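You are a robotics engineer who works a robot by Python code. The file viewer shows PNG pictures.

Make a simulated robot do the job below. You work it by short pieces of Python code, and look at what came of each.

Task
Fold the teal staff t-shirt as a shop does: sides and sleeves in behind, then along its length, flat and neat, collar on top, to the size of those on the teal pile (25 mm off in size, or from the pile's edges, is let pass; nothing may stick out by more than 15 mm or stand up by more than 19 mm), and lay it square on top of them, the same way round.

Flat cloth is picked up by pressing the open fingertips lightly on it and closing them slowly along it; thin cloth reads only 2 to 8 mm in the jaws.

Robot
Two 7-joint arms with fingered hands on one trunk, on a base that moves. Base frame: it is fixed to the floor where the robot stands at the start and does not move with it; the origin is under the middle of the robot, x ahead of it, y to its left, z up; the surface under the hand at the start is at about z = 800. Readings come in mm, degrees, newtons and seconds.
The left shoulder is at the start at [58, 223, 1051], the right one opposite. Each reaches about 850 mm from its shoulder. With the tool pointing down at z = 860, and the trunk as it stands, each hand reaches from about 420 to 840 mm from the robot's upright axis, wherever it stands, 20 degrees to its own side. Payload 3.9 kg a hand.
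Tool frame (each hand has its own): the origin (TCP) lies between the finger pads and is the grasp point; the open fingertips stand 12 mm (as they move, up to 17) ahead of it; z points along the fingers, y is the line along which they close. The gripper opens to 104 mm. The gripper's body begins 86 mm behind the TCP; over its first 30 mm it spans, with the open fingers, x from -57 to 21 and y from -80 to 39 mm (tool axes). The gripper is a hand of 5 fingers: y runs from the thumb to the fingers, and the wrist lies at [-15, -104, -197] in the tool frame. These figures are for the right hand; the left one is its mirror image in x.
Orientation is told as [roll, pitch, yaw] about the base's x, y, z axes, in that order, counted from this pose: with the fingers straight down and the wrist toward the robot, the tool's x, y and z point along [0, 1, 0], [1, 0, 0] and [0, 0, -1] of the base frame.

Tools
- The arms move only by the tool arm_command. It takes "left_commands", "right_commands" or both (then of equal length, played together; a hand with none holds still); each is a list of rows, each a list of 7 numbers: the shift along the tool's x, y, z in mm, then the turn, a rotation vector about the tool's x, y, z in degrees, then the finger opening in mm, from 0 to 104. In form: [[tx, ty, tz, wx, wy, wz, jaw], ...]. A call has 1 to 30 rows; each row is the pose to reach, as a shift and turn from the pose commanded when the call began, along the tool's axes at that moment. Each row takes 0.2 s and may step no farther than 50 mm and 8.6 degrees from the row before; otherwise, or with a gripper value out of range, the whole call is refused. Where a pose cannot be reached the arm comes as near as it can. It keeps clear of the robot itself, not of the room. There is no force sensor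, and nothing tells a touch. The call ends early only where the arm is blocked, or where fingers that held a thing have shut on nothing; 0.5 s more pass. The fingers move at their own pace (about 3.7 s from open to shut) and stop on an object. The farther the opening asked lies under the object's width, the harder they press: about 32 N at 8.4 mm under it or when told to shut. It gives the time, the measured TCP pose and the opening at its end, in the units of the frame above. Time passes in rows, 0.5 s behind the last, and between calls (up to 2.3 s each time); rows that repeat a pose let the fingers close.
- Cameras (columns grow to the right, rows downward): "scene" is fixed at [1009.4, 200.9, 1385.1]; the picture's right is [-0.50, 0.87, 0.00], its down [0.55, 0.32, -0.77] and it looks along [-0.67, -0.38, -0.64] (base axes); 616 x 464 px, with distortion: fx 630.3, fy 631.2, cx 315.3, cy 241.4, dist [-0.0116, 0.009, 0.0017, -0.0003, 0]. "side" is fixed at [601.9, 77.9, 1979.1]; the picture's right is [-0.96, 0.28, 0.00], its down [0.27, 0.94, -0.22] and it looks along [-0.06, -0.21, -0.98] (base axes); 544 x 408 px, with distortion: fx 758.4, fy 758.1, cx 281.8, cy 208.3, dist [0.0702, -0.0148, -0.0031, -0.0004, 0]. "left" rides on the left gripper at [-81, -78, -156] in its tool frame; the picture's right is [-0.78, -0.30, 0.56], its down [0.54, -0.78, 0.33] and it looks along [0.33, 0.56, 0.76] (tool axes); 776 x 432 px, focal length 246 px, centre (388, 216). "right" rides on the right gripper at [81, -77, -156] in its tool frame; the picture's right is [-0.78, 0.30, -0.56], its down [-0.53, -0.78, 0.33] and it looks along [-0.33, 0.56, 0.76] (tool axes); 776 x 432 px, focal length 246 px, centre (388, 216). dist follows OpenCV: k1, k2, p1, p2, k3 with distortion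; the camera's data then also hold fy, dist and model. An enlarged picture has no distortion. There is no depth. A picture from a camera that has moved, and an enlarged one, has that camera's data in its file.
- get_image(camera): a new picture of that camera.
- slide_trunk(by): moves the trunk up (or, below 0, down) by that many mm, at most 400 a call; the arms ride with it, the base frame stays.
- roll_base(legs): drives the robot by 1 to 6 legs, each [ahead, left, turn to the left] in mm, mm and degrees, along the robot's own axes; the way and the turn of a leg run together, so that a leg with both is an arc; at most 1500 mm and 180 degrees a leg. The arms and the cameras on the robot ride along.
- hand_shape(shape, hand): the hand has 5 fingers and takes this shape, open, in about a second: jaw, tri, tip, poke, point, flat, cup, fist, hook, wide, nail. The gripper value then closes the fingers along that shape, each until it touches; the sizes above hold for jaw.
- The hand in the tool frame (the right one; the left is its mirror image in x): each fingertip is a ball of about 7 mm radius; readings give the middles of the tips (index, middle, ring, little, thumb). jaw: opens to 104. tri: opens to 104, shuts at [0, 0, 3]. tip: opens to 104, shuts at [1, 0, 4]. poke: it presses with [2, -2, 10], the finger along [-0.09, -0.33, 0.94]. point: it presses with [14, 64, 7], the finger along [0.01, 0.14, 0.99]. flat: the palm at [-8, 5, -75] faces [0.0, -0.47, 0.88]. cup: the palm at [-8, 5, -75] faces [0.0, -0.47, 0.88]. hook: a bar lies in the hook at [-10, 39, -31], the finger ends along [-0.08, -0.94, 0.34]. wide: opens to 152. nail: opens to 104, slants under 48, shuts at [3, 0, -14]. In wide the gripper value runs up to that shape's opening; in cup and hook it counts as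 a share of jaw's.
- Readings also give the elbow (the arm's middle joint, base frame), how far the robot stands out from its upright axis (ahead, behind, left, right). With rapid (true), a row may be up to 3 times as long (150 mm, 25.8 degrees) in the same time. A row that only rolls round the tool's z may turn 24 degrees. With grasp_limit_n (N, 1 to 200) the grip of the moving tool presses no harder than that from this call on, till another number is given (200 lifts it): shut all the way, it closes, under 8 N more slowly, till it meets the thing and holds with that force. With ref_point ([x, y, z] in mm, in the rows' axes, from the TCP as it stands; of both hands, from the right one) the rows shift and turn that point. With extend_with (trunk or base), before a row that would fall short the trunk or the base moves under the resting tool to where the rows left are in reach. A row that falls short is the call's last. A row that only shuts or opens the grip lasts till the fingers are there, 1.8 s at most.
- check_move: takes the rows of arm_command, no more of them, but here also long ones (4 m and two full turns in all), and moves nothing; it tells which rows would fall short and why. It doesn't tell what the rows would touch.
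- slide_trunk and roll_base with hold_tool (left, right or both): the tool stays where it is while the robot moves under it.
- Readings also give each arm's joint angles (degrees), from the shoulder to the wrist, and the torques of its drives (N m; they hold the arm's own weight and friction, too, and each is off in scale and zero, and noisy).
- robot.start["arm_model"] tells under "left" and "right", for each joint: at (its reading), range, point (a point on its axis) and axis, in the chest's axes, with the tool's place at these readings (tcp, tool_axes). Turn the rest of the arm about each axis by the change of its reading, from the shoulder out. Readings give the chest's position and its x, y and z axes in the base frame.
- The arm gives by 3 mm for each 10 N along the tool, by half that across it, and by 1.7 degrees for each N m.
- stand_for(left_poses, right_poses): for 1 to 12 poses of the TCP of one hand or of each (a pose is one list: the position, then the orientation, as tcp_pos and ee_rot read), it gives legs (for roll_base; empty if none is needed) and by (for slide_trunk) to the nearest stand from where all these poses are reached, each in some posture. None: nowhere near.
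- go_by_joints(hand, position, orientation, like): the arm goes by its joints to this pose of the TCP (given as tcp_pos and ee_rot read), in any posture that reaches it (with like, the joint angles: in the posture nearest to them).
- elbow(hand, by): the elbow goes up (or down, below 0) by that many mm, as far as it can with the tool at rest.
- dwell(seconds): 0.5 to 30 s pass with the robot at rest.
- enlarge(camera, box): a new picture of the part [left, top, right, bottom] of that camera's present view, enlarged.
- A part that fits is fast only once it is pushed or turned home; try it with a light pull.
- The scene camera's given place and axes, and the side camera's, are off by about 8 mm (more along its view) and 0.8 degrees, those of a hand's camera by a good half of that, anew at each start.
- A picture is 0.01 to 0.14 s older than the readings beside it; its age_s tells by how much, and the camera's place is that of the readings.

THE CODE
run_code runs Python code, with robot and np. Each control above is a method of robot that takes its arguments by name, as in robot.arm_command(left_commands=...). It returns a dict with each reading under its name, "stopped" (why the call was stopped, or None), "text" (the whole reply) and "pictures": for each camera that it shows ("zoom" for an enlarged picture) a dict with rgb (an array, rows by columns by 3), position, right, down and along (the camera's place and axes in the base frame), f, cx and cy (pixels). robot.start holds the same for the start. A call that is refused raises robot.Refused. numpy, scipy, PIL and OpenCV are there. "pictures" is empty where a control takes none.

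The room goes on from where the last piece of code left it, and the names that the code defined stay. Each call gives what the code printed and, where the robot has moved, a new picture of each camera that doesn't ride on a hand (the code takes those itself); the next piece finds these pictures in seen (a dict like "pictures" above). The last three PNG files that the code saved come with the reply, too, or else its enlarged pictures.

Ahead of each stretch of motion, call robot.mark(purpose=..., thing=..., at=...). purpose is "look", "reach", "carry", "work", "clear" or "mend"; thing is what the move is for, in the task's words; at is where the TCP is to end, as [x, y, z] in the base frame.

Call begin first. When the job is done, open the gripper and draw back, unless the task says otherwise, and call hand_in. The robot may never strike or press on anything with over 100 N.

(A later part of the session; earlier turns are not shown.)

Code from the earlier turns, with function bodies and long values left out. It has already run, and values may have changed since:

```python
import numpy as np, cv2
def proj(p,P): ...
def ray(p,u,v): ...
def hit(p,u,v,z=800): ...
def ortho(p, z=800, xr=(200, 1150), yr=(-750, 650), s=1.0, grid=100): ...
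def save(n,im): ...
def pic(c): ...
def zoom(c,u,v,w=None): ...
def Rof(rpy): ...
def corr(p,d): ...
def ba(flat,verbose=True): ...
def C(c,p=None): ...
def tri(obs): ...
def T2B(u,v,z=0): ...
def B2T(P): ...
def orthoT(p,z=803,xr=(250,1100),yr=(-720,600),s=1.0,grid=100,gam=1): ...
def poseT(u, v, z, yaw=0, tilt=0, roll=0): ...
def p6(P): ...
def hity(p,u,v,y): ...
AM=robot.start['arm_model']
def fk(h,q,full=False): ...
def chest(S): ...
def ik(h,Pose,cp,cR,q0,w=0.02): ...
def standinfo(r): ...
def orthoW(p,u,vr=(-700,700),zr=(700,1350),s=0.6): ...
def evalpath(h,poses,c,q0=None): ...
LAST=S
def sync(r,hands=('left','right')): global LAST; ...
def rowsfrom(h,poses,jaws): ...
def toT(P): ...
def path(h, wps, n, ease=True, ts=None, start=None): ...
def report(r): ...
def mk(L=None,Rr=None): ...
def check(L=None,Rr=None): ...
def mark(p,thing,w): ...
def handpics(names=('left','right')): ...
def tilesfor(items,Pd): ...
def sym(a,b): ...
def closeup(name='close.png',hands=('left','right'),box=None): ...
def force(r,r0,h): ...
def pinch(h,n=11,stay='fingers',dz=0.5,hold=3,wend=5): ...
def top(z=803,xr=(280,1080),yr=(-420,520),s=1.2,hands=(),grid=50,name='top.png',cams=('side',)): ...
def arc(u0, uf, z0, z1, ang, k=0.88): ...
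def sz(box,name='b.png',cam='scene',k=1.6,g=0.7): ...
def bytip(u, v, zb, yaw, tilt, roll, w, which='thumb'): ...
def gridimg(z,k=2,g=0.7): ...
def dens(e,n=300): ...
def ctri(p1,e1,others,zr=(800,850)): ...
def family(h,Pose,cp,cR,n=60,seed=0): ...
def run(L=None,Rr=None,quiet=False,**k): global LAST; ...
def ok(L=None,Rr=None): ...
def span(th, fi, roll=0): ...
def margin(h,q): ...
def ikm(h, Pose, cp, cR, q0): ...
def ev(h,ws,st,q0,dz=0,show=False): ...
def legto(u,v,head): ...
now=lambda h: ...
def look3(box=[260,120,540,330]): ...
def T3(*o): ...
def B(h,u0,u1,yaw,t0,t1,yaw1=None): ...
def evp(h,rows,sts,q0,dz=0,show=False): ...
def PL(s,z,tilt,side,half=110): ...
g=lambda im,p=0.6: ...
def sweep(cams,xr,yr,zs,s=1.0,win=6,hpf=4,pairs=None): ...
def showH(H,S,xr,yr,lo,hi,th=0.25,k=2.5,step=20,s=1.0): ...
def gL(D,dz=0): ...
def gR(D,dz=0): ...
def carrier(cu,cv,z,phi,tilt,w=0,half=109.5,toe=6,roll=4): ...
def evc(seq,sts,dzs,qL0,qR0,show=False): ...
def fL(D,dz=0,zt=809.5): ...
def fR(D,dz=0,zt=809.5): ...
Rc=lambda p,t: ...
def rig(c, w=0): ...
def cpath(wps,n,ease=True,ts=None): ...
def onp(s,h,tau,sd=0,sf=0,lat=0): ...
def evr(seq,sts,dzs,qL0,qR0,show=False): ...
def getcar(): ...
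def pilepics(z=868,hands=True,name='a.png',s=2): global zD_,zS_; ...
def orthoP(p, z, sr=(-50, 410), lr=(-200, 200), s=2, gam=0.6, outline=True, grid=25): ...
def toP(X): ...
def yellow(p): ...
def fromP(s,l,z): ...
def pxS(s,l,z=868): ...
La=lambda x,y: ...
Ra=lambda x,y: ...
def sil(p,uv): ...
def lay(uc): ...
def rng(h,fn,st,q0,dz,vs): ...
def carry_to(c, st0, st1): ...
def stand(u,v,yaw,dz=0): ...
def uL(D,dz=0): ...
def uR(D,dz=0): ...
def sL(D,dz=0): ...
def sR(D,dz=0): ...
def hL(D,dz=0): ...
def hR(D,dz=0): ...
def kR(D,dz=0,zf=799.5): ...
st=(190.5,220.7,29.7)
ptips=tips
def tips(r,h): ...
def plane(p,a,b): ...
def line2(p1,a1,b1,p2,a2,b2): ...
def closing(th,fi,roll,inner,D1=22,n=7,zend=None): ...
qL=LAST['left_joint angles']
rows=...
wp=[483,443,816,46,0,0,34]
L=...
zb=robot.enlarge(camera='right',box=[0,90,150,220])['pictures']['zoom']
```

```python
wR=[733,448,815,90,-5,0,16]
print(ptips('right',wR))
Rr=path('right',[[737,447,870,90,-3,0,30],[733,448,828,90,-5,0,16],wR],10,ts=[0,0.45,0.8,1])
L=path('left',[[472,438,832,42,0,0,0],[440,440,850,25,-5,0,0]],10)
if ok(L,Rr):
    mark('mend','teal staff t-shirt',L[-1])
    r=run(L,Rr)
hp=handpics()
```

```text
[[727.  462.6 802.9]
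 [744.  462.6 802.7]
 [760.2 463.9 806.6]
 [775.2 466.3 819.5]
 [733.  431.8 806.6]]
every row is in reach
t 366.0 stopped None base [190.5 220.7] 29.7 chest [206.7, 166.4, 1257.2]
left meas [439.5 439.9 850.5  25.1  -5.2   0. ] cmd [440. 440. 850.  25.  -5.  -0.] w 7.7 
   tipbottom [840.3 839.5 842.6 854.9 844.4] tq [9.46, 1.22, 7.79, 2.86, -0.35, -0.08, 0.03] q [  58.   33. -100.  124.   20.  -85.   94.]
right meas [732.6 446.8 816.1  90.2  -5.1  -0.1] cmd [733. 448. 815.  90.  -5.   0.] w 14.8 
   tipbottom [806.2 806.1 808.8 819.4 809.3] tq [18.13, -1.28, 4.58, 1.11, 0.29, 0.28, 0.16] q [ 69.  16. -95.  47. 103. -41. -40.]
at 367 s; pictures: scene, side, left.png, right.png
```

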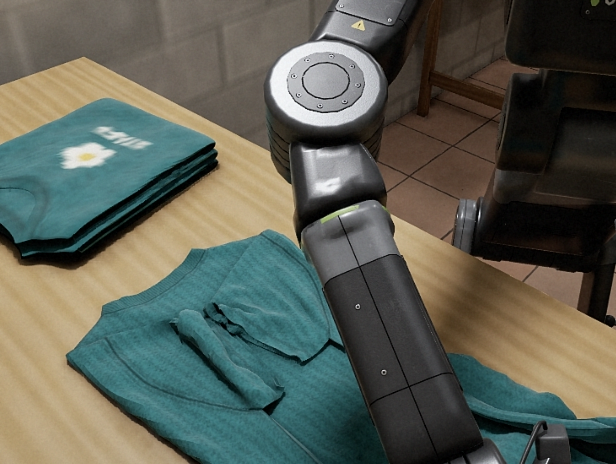

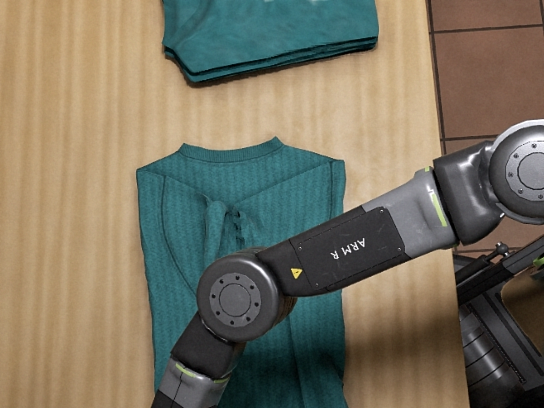

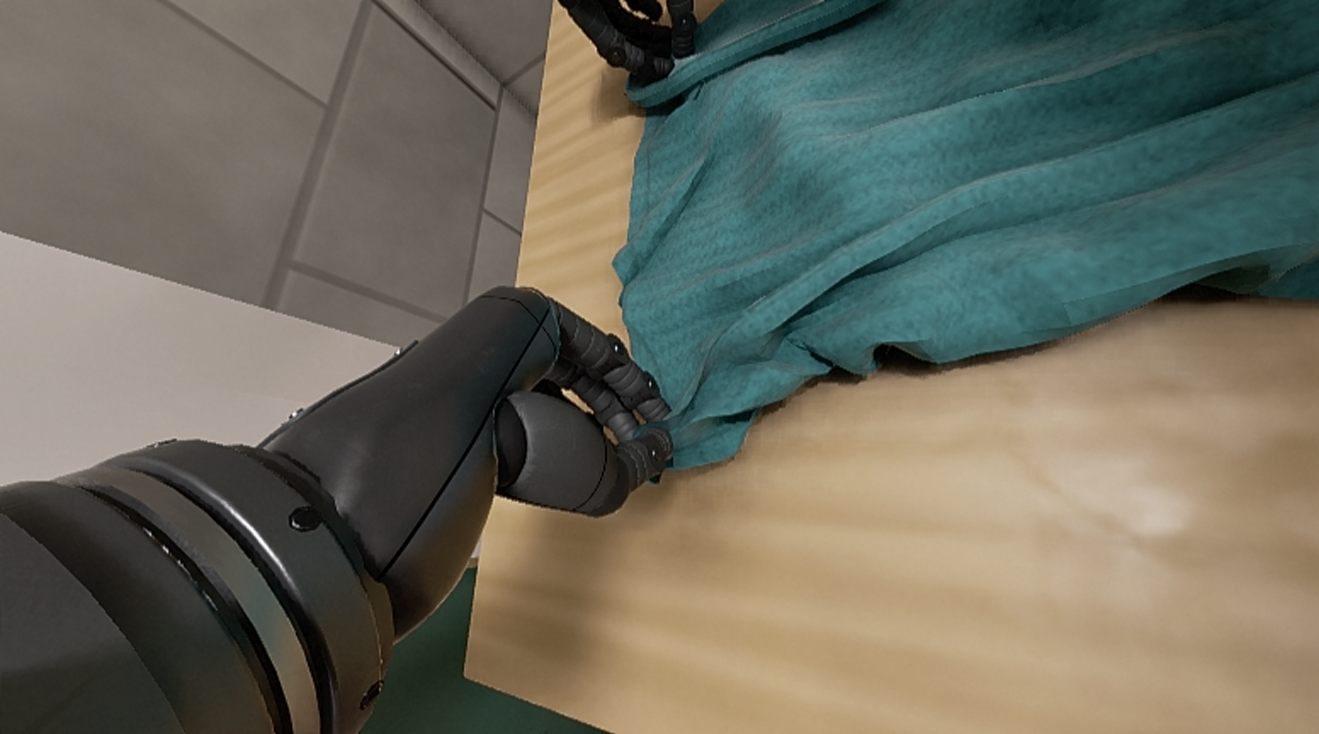

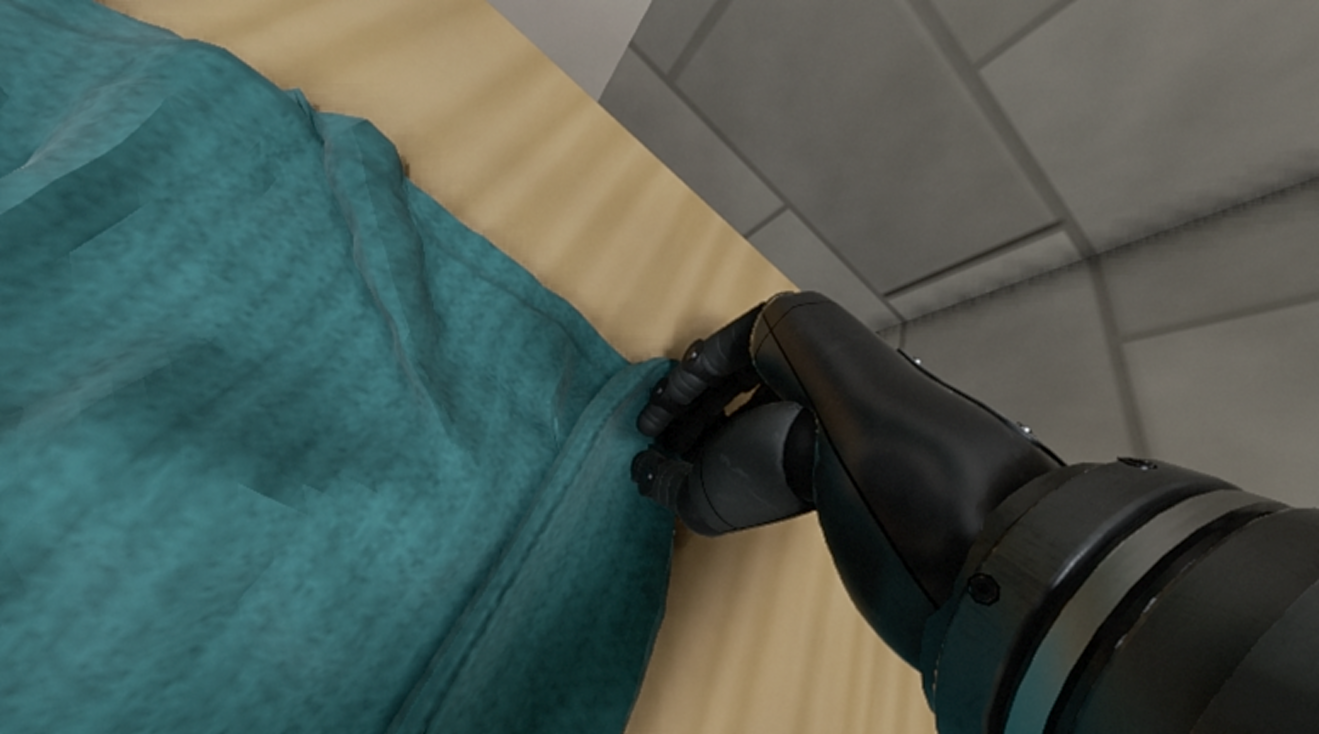

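```python
L=path('left',[[410,440,850,14,-12,0,0],[385,440,842,6,-16,0,0]],6)
if ok(L):
    mark('mend','teal staff t-shirt',L[-1])
    r=run(L)
hp=handpics()
pl,pr=C('left',hp['left']),C('right',hp['right'])
save('o.png',np.hstack([orthoT(p,805,(330,800),(150,560),1.6,50,0.7) for p in (pl,pr)]))
```

```text
every row is in reach
t 369.1 stopped None base [190.5 220.7] 29.7 chest [206.6, 166.7, 1257.1]
left meas [385.  439.7 842.5   6.  -16.   -0.1] cmd [385. 440. 842.   6. -16.  -0.] w 7.4 
   tipbottom [829.4 830.  833.6 845.2 837. ] tq [8.93, 2.32, 6.45, 2.89, -0.15, 0.11, 0.05] q [  63.   40. -104.  127.   33.  -72.   75.]
right meas [732.4 446.9 815.7  90.1  -5.1  -0. ] cmd [733. 448. 815.  90.  -5.   0.] w 10.1 
   tipbottom [804.7 805.1 808.1 820.2 807.8] tq [18.58, -0.7, 4.46, 1.16, 0.18, 0.33, 0.21] q [ 69.  16. -95.  47. 103. -41. -40.]
at 370 s; pictures: scene, side, left.png, right.png, o.png
```

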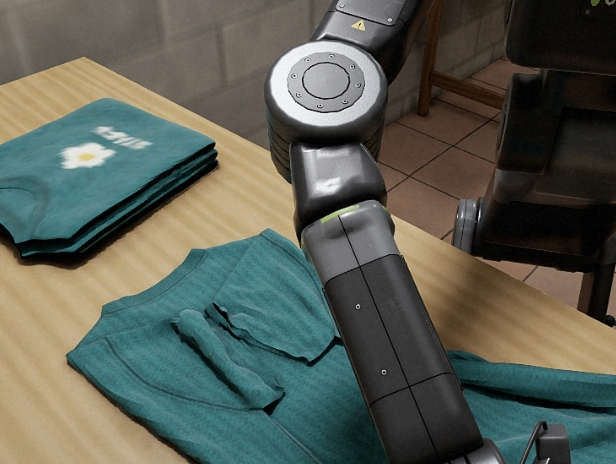

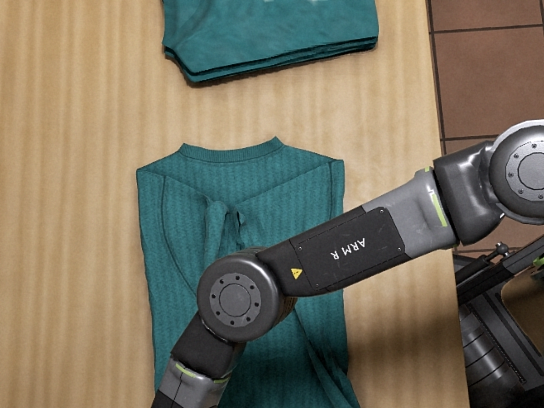

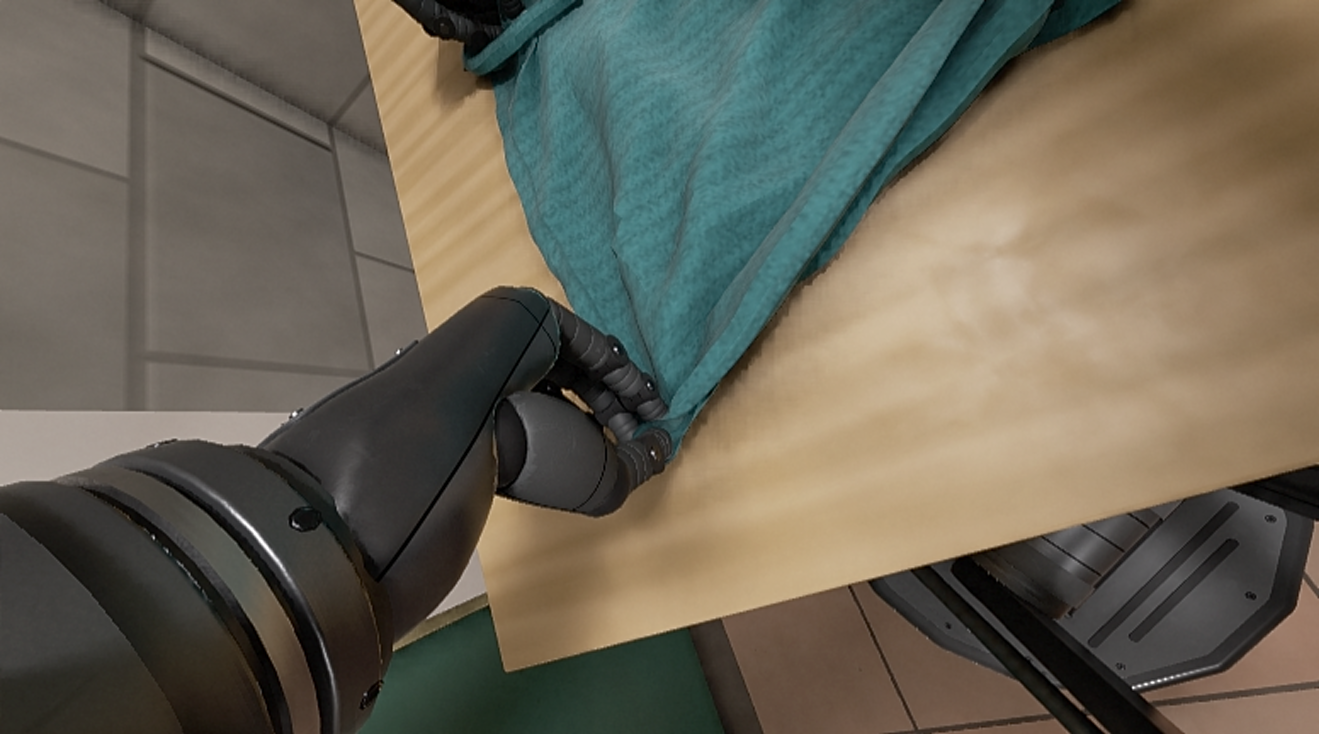

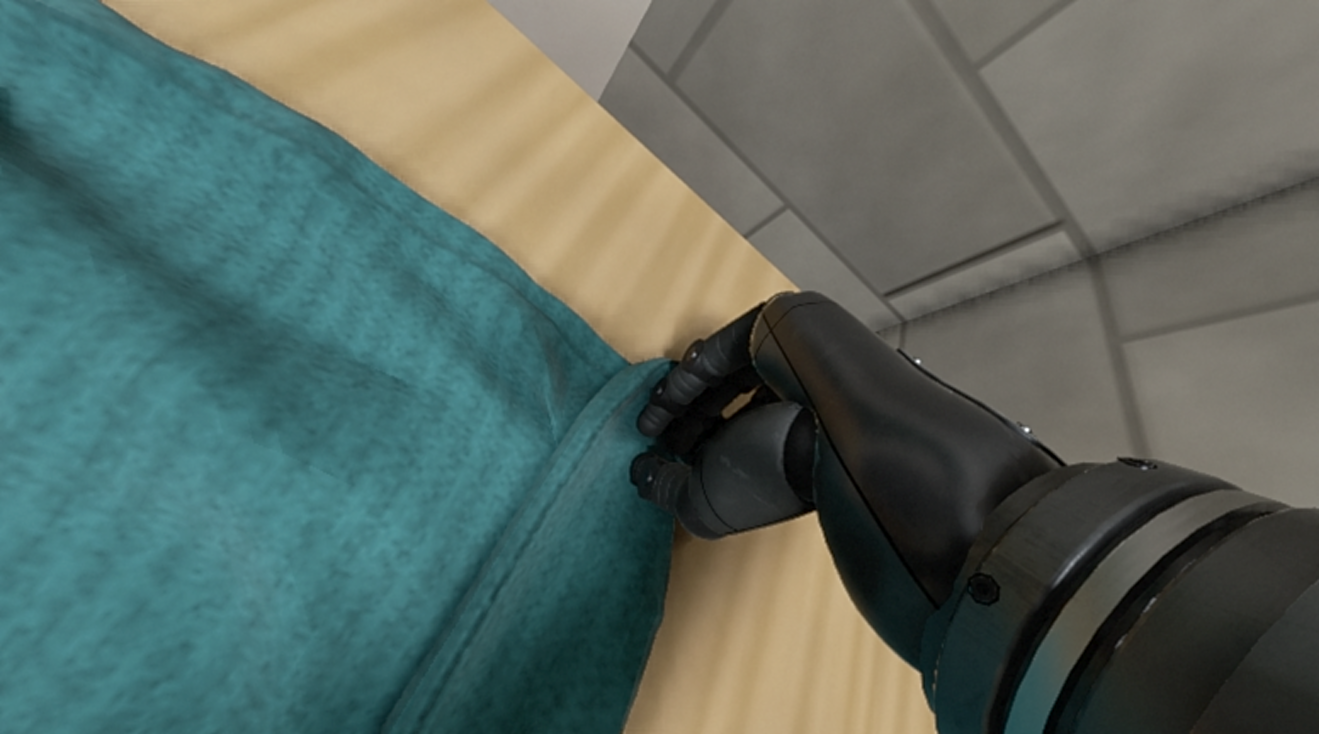

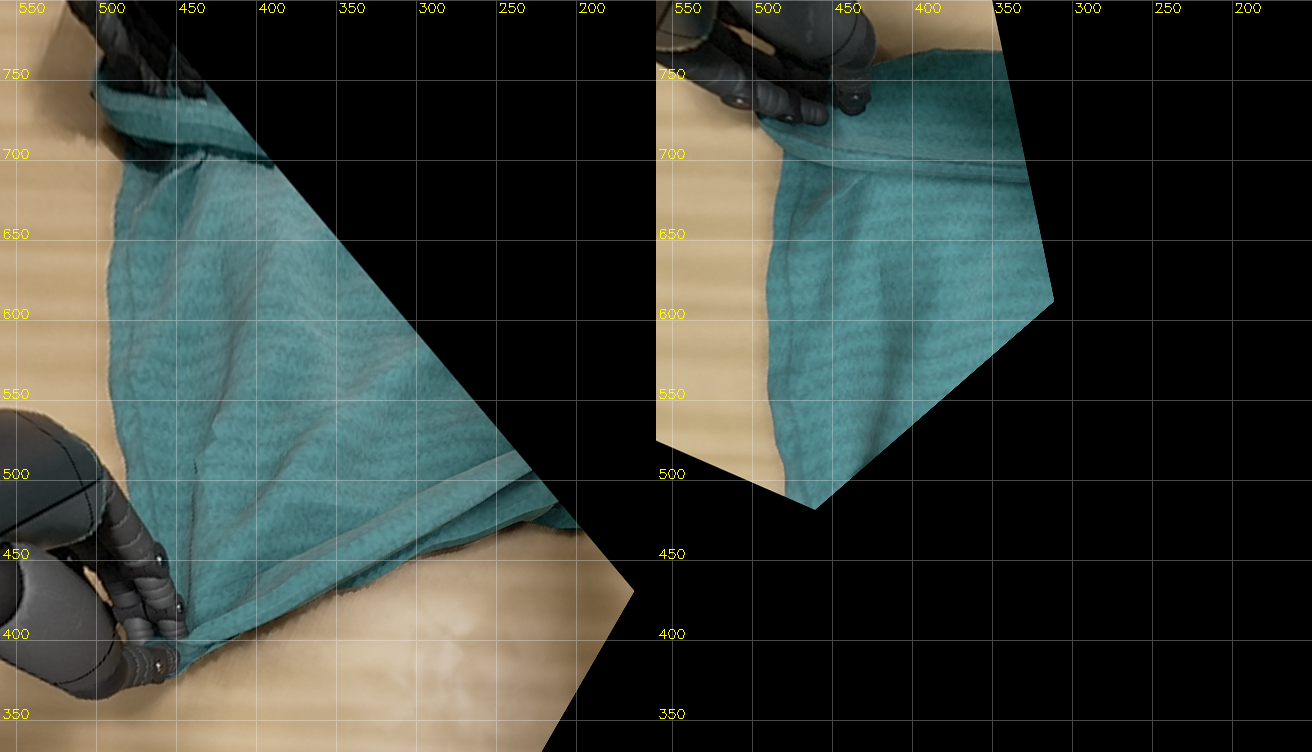

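```python
zl=robot.enlarge(camera='left',box=[270,0,560,200])['pictures']['zoom']
zr=robot.enlarge(camera='right',box=[0,0,400,430])['pictures']['zoom']
save('a.png',cv2.resize(g(zl['rgb'],0.8),None,fx=1.8,fy=1.8,interpolation=cv2.INTER_CUBIC))
save('b.png',cv2.resize(g(zr['rgb'],0.8),None,fx=1.8,fy=1.8,interpolation=cv2.INTER_CUBIC))
```

```text
at 370 s; pictures: a.png, b.png
```

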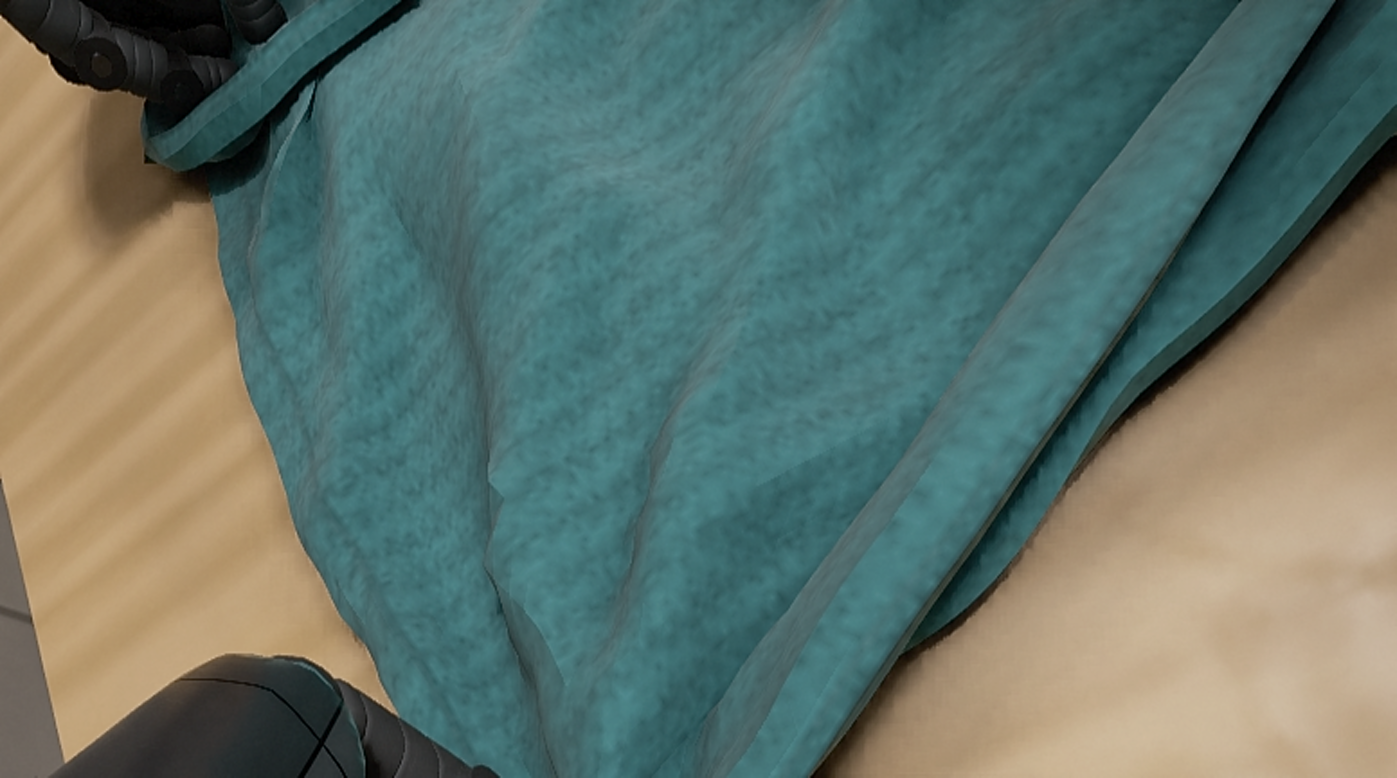

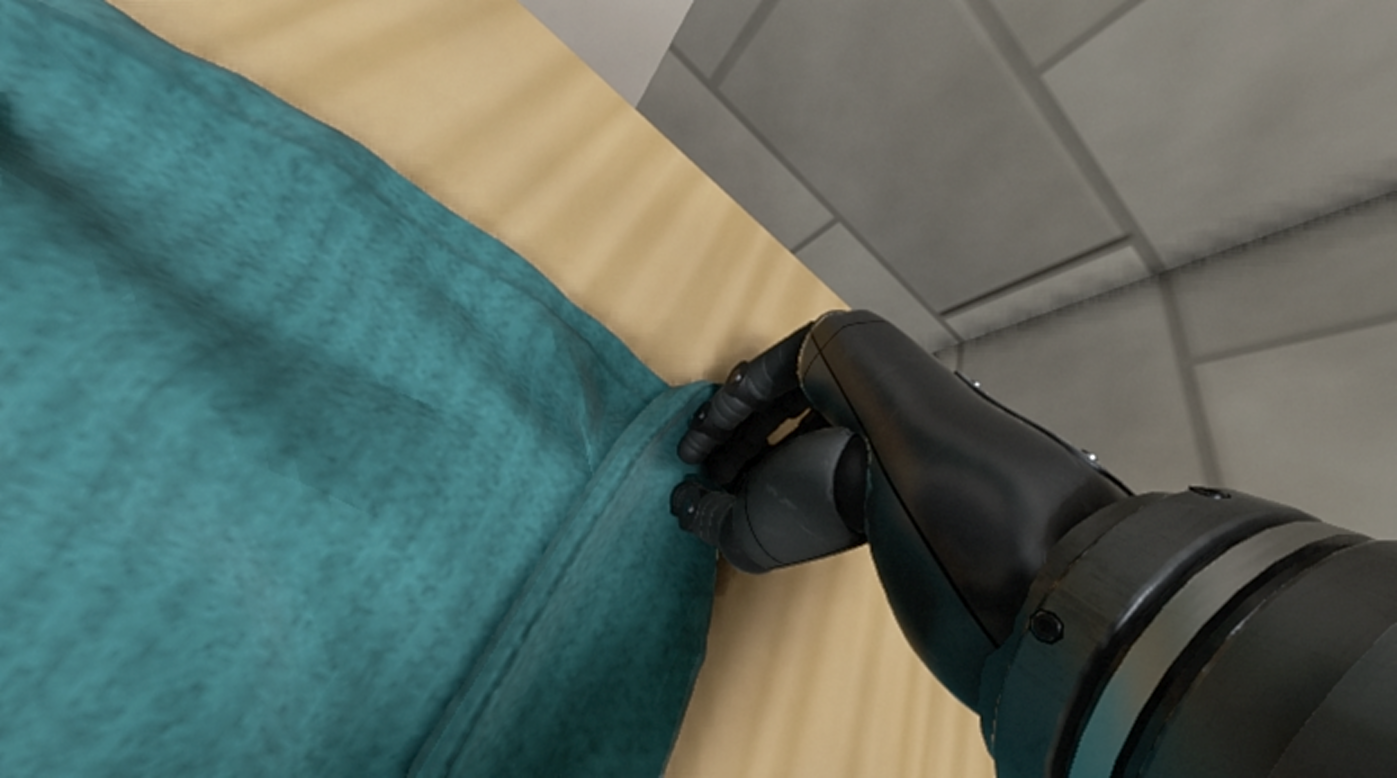

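```python
xr,yr=(470,720),(310,500)
H,Sx=sweep([C('left',zl),C('right',zr)],xr,yr,list(range(796,836)),s=1.0,win=6)
save('h.png',showH(H,Sx,xr,yr,798,830,0.2,3.5,14))
```

```text
at 370 s; pictures: h.png
```

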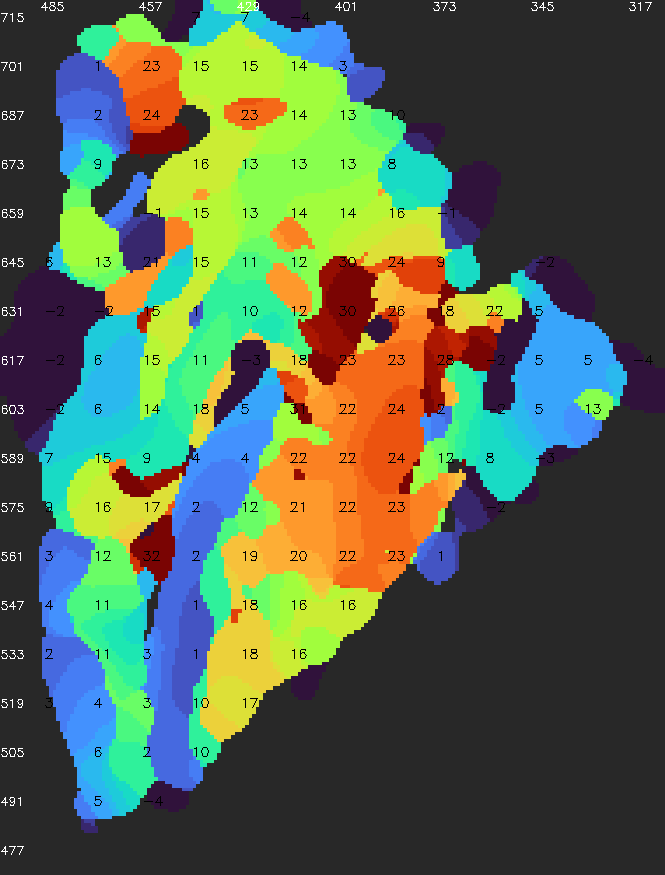

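```python
L=path('left',[[380,450,846,4,-16,0,0],[402,460,882,2,-16,0,0],[455,468,910,0,-16,0,0],[520,471,902,0,-18,0,0],[568,470,866,0,-20,0,0],[590,468,836,0,-20,0,0]],16)
if ok(L):
    mark('mend','teal staff t-shirt',L[-1])
    r=run(L)
hp=handpics()
pl,pr=C('left',hp['left']),C('right',hp['right'])
save('o.png',np.hstack([orthoT(p,808,(400,800),(150,560),1.6,50,0.7) for p in (pl,pr)]))
```

```text
every row is in reach
t 373.6 stopped None base [190.5 220.7] 29.7 chest [207.5, 166.3, 1258.2]
left meas [589.6 467.8 836.1   0.2 -19.7  -0.1] cmd [590. 468. 836.   0. -20.   0.] w 7.0 
   tipbottom [822.5 823.2 826.9 838.2 830.8] tq [13.77, 0.23, 9.25, 1.1, -0.17, 0.48, 0.09] q [ 70.  17. -98.  79.  62. -60.  41.]
right meas [732.5 447.1 815.5  90.1  -5.1  -0. ] cmd [733. 448. 815.  90.  -5.   0.] w 10.1 
   tipbottom [804.5 804.9 807.9 820.  807.6] tq [18.71, -0.17, 4.31, 1.46, 0.12, 0.35, 0.22] q [ 68.  16. -95.  47. 103. -41. -40.]
at 374 s; pictures: scene, side, left.png, right.png, o.png
```

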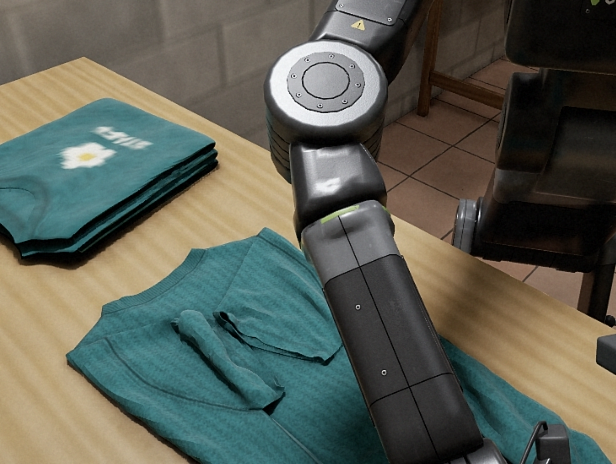

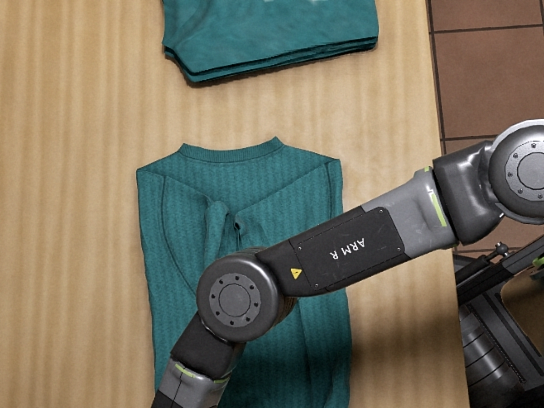

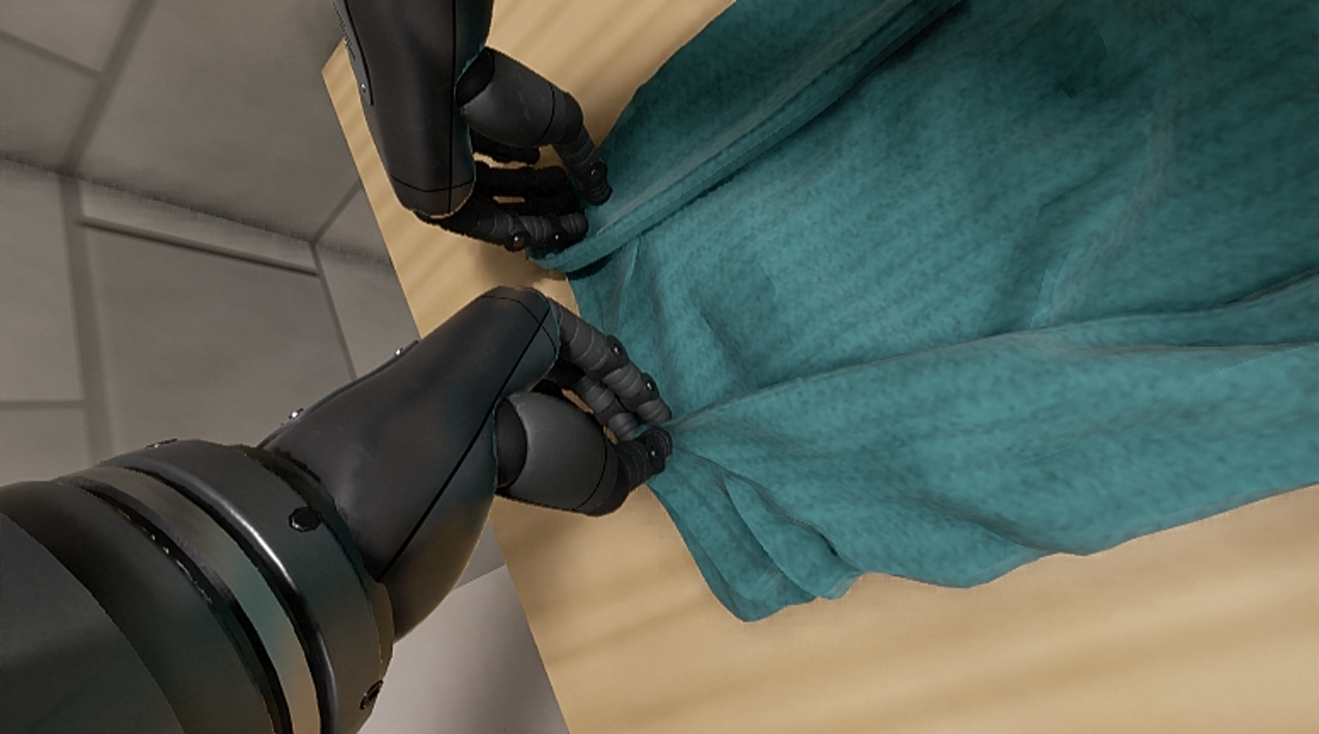

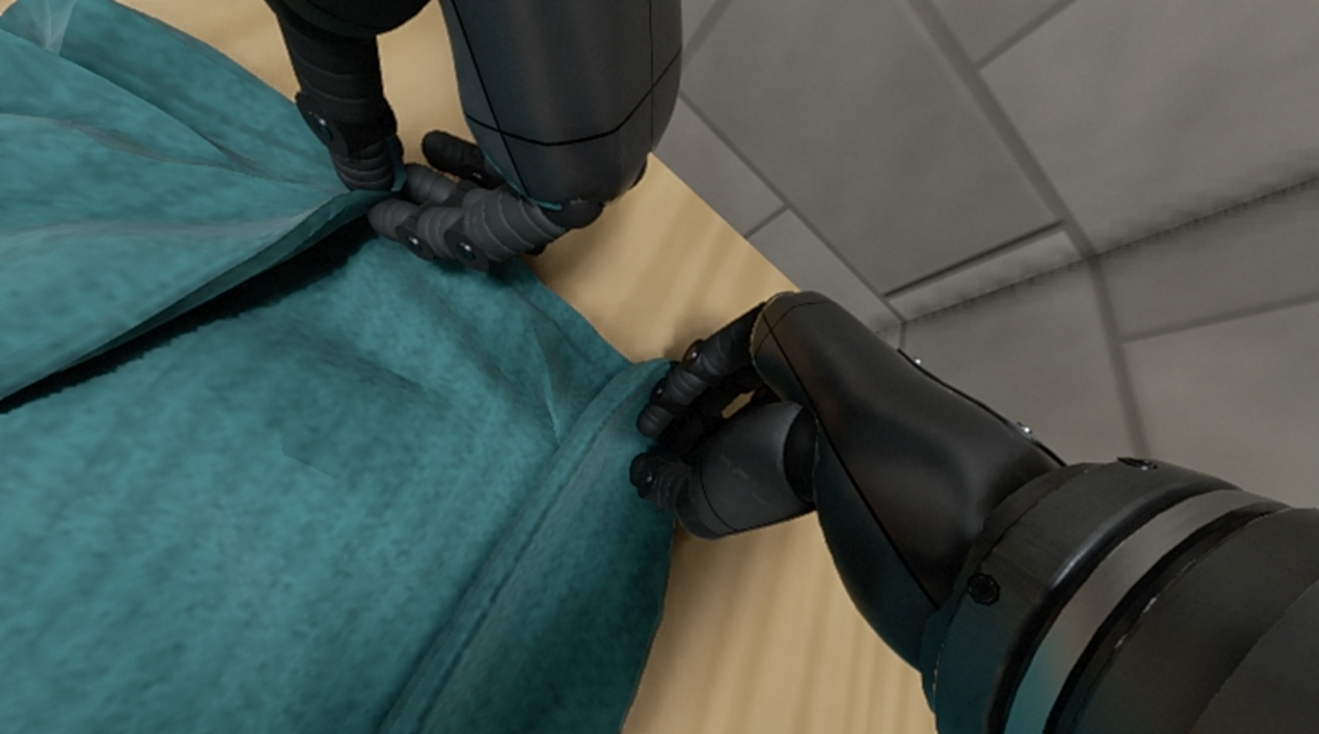

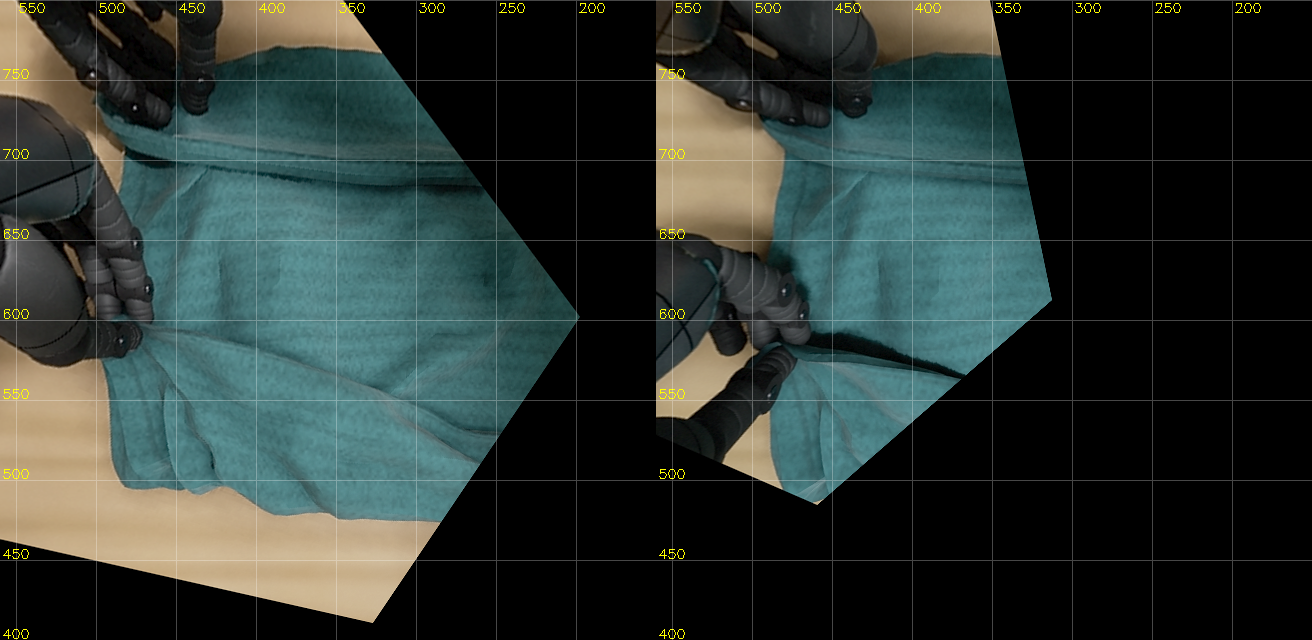

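```python
zs1=sz([130,270,350,430],'a.png','scene',2.2)
zs2=sz([170,170,330,290],'b.png','side',2.2)
top(810,(420,820),(-200,200),2.5,cams=('scene',),name='top.png')
```

```text
at 374 s; pictures: a.png, b.png, top.png
```

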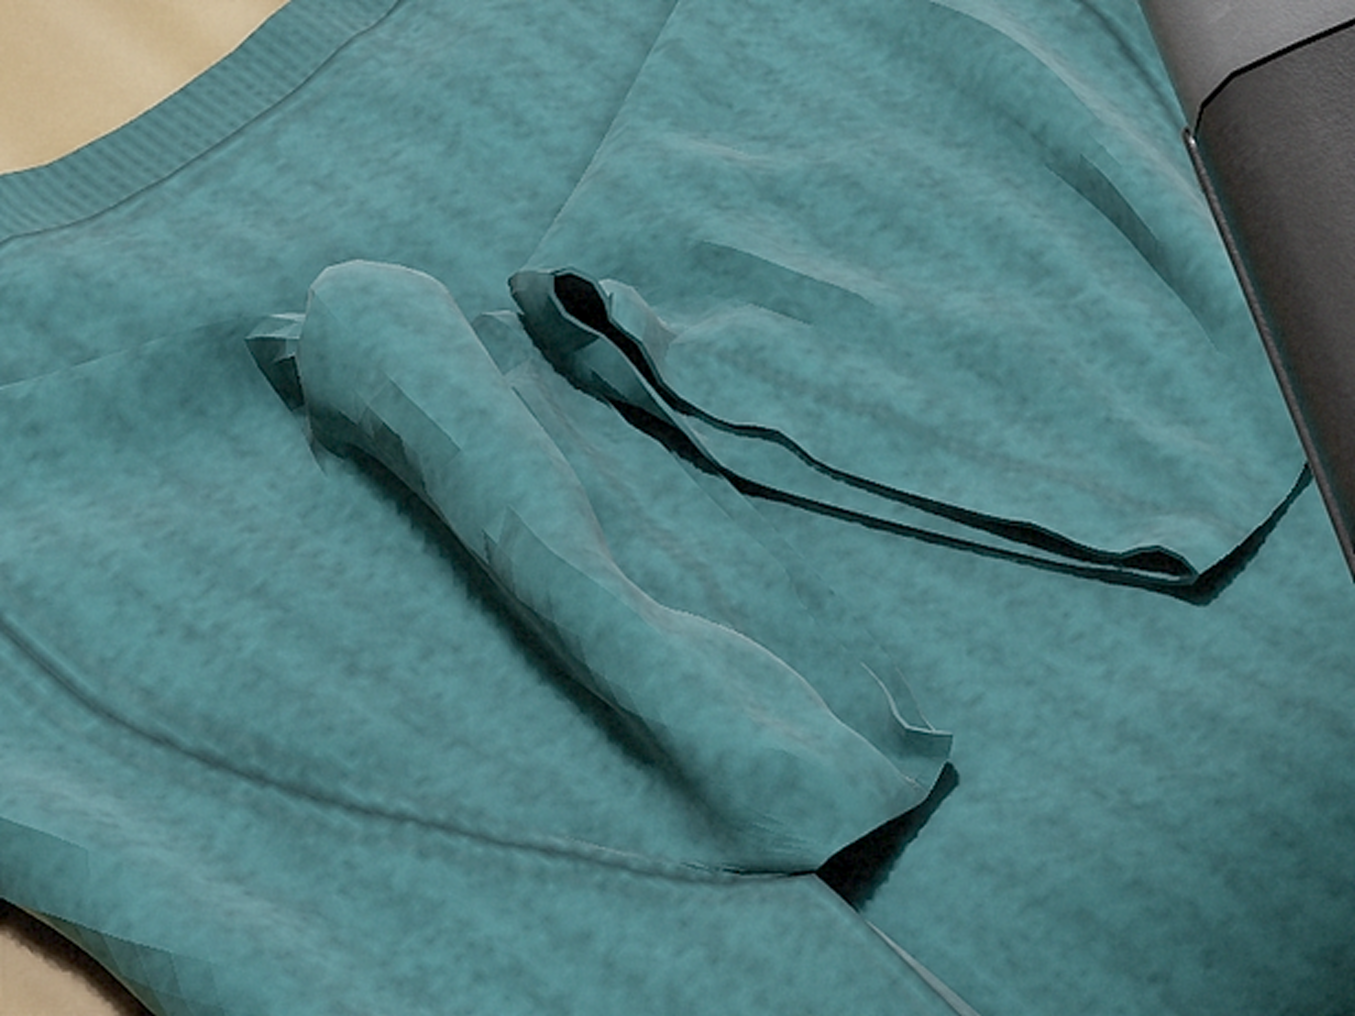

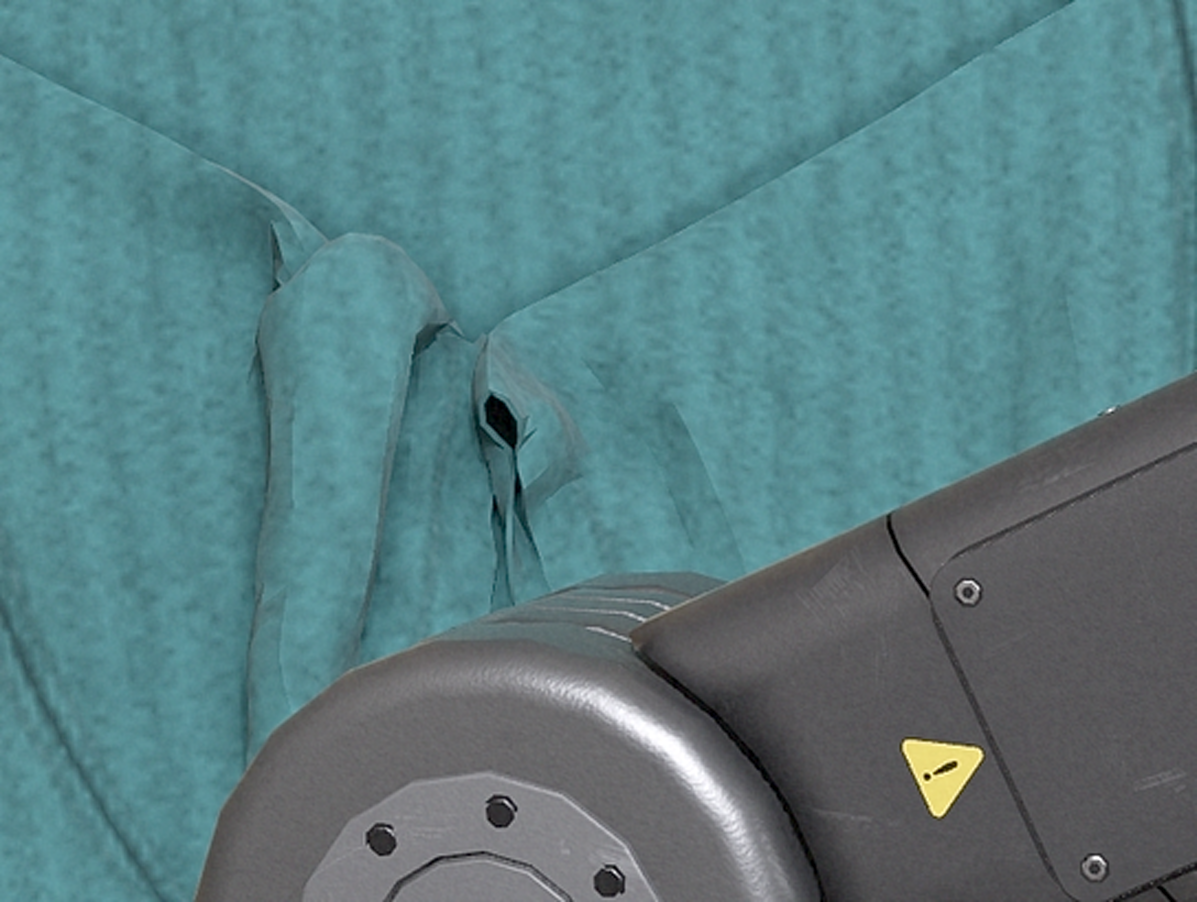

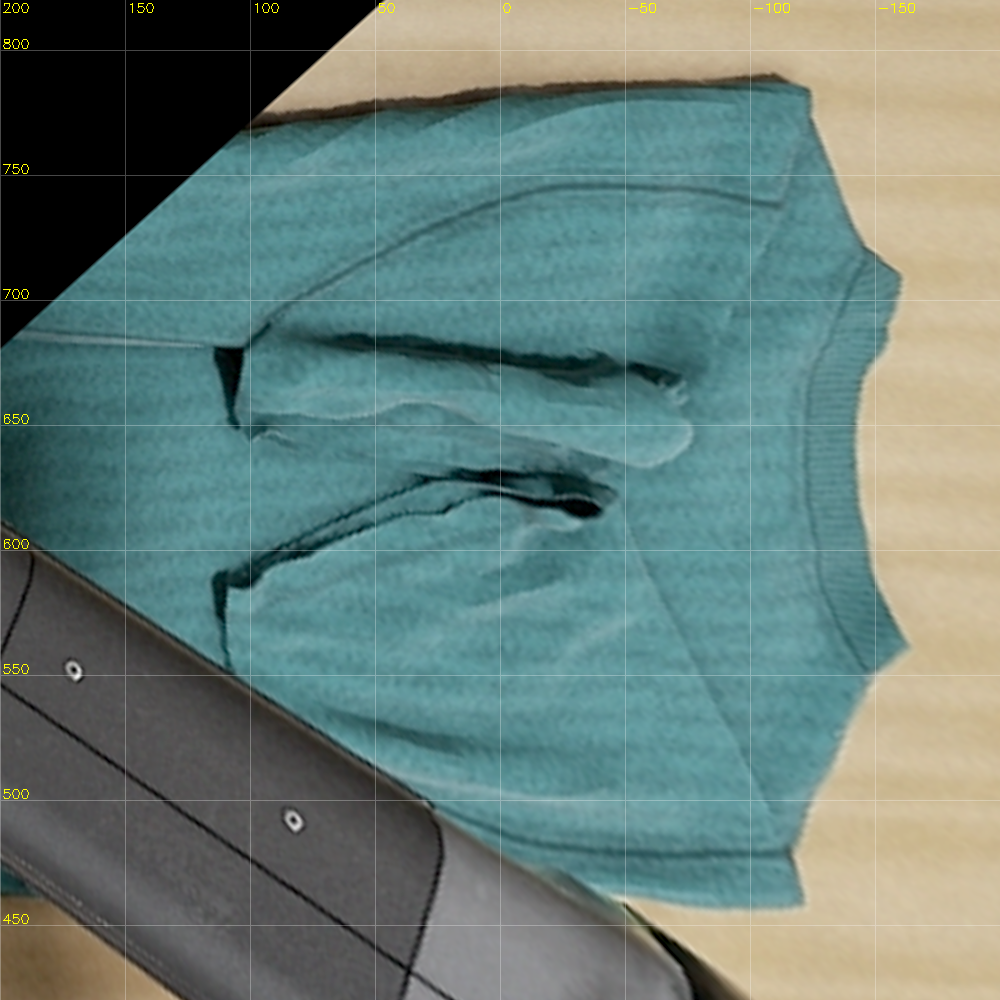

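```python
A,B=C('scene',zs1),C('side',zs2)
for nm,a,b in [('hole',(580,300),(500,420)),('knee',(512,277),(488,337)),('far tuck',(247,338),(273,222)),('buckle end',(360,262),(350,234)),('far cuff corner',(485,312),(455,325)),('cuff lip',(610,282),(575,440))]:
    print(nm,T3((A,a,2.2),(B,b,2.2)))
for q in[(1197,580),(950,740),(820,872),(740,490),(780,435),(660,50)]: print(q,B2T(hit(A,q[0]/2.2,q[1]/2.2,808)).round())
qR=LAST['right_joint angles']
rows=[[733,440,880,90,-5,0,30],[680,200,900,95,0,0,34],[615,-35,860,105,0,0,34],[615,-35,818,110,0,0,20],[540,-40,900,100,0,0,0],[450,-30,835,80,0,0,0],[450,-30,835,60,0,0,0],[620,10,820,20,0,0,30],[545,20,825,10,0,0,0],[715,-15,830,110,0,0,0]]
print(evp('right',rows,[st]*10,qR,200,True))
print(ok(None,np.array(rows)))
```

```text
hole (array([628., -16., 829.]), np.float64(0.3))
knee (array([630., -35., 824.]), np.float64(0.1))
far tuck (array([674., -63., 821.]), np.float64(0.6))
buckle end (array([655., -54., 834.]), np.float64(6.7))
far cuff corner (array([636., -39., 816.]), np.float64(2.7))
cuff lip (array([616., -15., 825.]), np.float64(9.6))
(1197, 580) [585. 109. 808.]
(950, 740) [644. 100. 808.]
(820, 872) [679. 103. 808.]
(740, 490) [629.  29. 808.]
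(780, 435) [614.  24. 808.]
(660, 50) [555. -75. 808.]
    [733 440 880  90  -5   0] [ 76.  22. -96.  59. 101. -44. -31.] elbow [ 623.   92. 1177.] wrist [ 748.  382. 1039.]
    [680 200 900  95   0   0] [ 72.  67. -96. 102. 105. -39. -45.] elbow [ 576. -154. 1209.] wrist [ 701.  130. 1053.]
    [615 -35 860 105   0   0] [  68.   95. -109.  101.  134.  -46. -102.] elbow [ 464. -257. 1255.] wrist [ 648. -100. 1013.]
    [615 -35 818 110   0   0] [  64.   88. -111.   94.  139.  -44. -113.] elbow [ 492. -240. 1238.] wrist [653. -97. 971.]
    [540 -40 900 100   0   0] [  60.  109. -103.  119.  129.  -39.  -96.] elbow [ 397. -281. 1300.] wrist [ 567. -108. 1053.]
    [450 -30 835  80   0   0] [  65.  110. -134.  128.  140.   -5. -108.] elbow [ 382. -286. 1287.] wrist [ 452. -103.  988.]
    [450 -30 835  60   0   0] [  42.  104. -124.  132.  110.   22.  -62.] elbow [ 425. -272. 1298.] wrist [427. -99. 988.]
    [620  10 820  20   0   0] [  84.   88. -146.  124.  163.   42.  -67.] elbow [ 490. -241. 1239.] wrist [549. -34. 965.]
    [545  20 825  10   0   0] [  75.   83. -146.  136.  163.   65.  -57.] elbow [ 511. -226. 1228.] wrist [476.  -8. 977.]
    [715 -15 830 110   0   0] [  71.   76. -111.   74.  144.  -56. -112.] elbow [ 545. -193. 1218.] wrist [753. -77. 983.]
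0/J2:45 0/J4:42 0/J5:30 0/J5:25 0/J4:25 0/J3:13 0/J4:12 12/J5:1 2/J5:1 0/J5:20
right hand would fall short: row 9, 10 (row 9: joint 1, 5 at its end (1 is at the shoulder); short by 48.0 mm and 6.0 degrees; another posture of the arm reaches the last pose; with extend_with the robot looks for a place from which the rows are in reach)
False
at 374 s; pictures: scene, side
```

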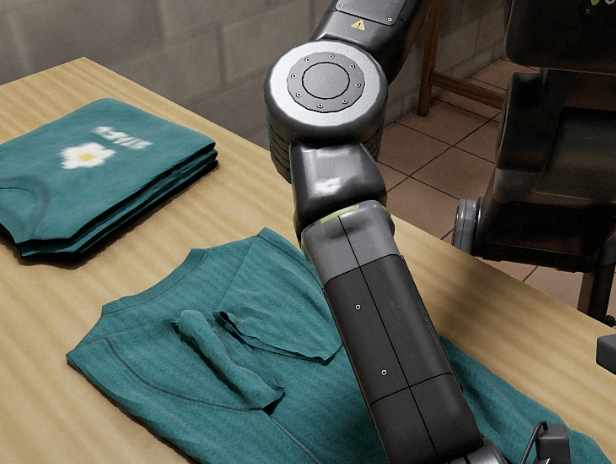

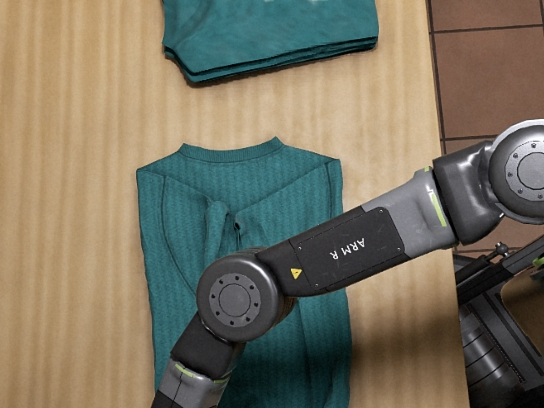

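```python
th,fi=[609,-63,804.5],[590,-21,805]
for ro in(-8,8): print(ro,ptips('right',span(th,fi,ro))[:,2])
w0=span(th,fi,-6);pre=list(w0);pre[2]+=40
Rr=path('right',[[730,435,860,90,-4,0,20],[690,250,905,96,0,-2,30],[615,10,895,110,0,-5,31],pre],18)
print(np.round(w0,1),np.abs(np.diff(Rr,axis=0)).max(0).round(1))
if ok(None,Rr):
    mark('mend','teal staff t-shirt',w0)
    r=run(None,Rr)
hp=handpics(('right',))
closeup('close.png',('right',),[280,170,480,330])
top(808,(400,820),(-200,280),2)
```

```text
-8 [804.2 806.2 812.5 828.5 804.8]
8 [805.8 803.2 804.9 816.8 804.8]
[599.2 -42.2 815.1 114.3   1.5  -6.   31.1] [12.  42.5 21.4  2.2  0.9  0.5  2.2]
every row is in reach
t 378.3 stopped None base [190.5 220.7] 29.7 chest [206.0, 163.7, 1257.6]
left meas [589.5 467.  836.5   0.2 -19.6  -0. ] cmd [590. 468. 836.   0. -20.   0.] w 7.0 
   tipbottom [822.9 823.6 827.3 838.7 831.2] tq [13.99, -0.93, 9.21, 0.65, -0.12, 0.37, 0.07] q [ 71.  17. -99.  78.  63. -59.  41.]
right meas [599.3 -43.9 855.6 114.4   1.6  -5.7] cmd [599.2 -42.2 855.1 114.3   1.5  -6. ] w 29.3 
   tipbottom [845.  846.7 852.3 866.4 845.6] tq [4.73, 6.35, 4.87, 0.95, 0.47, -0.36, 0.25] q [  60.   96. -104.  102.  138.  -46. -118.]
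at 378 s; pictures: scene, side, right.png, close.png, top.png
```

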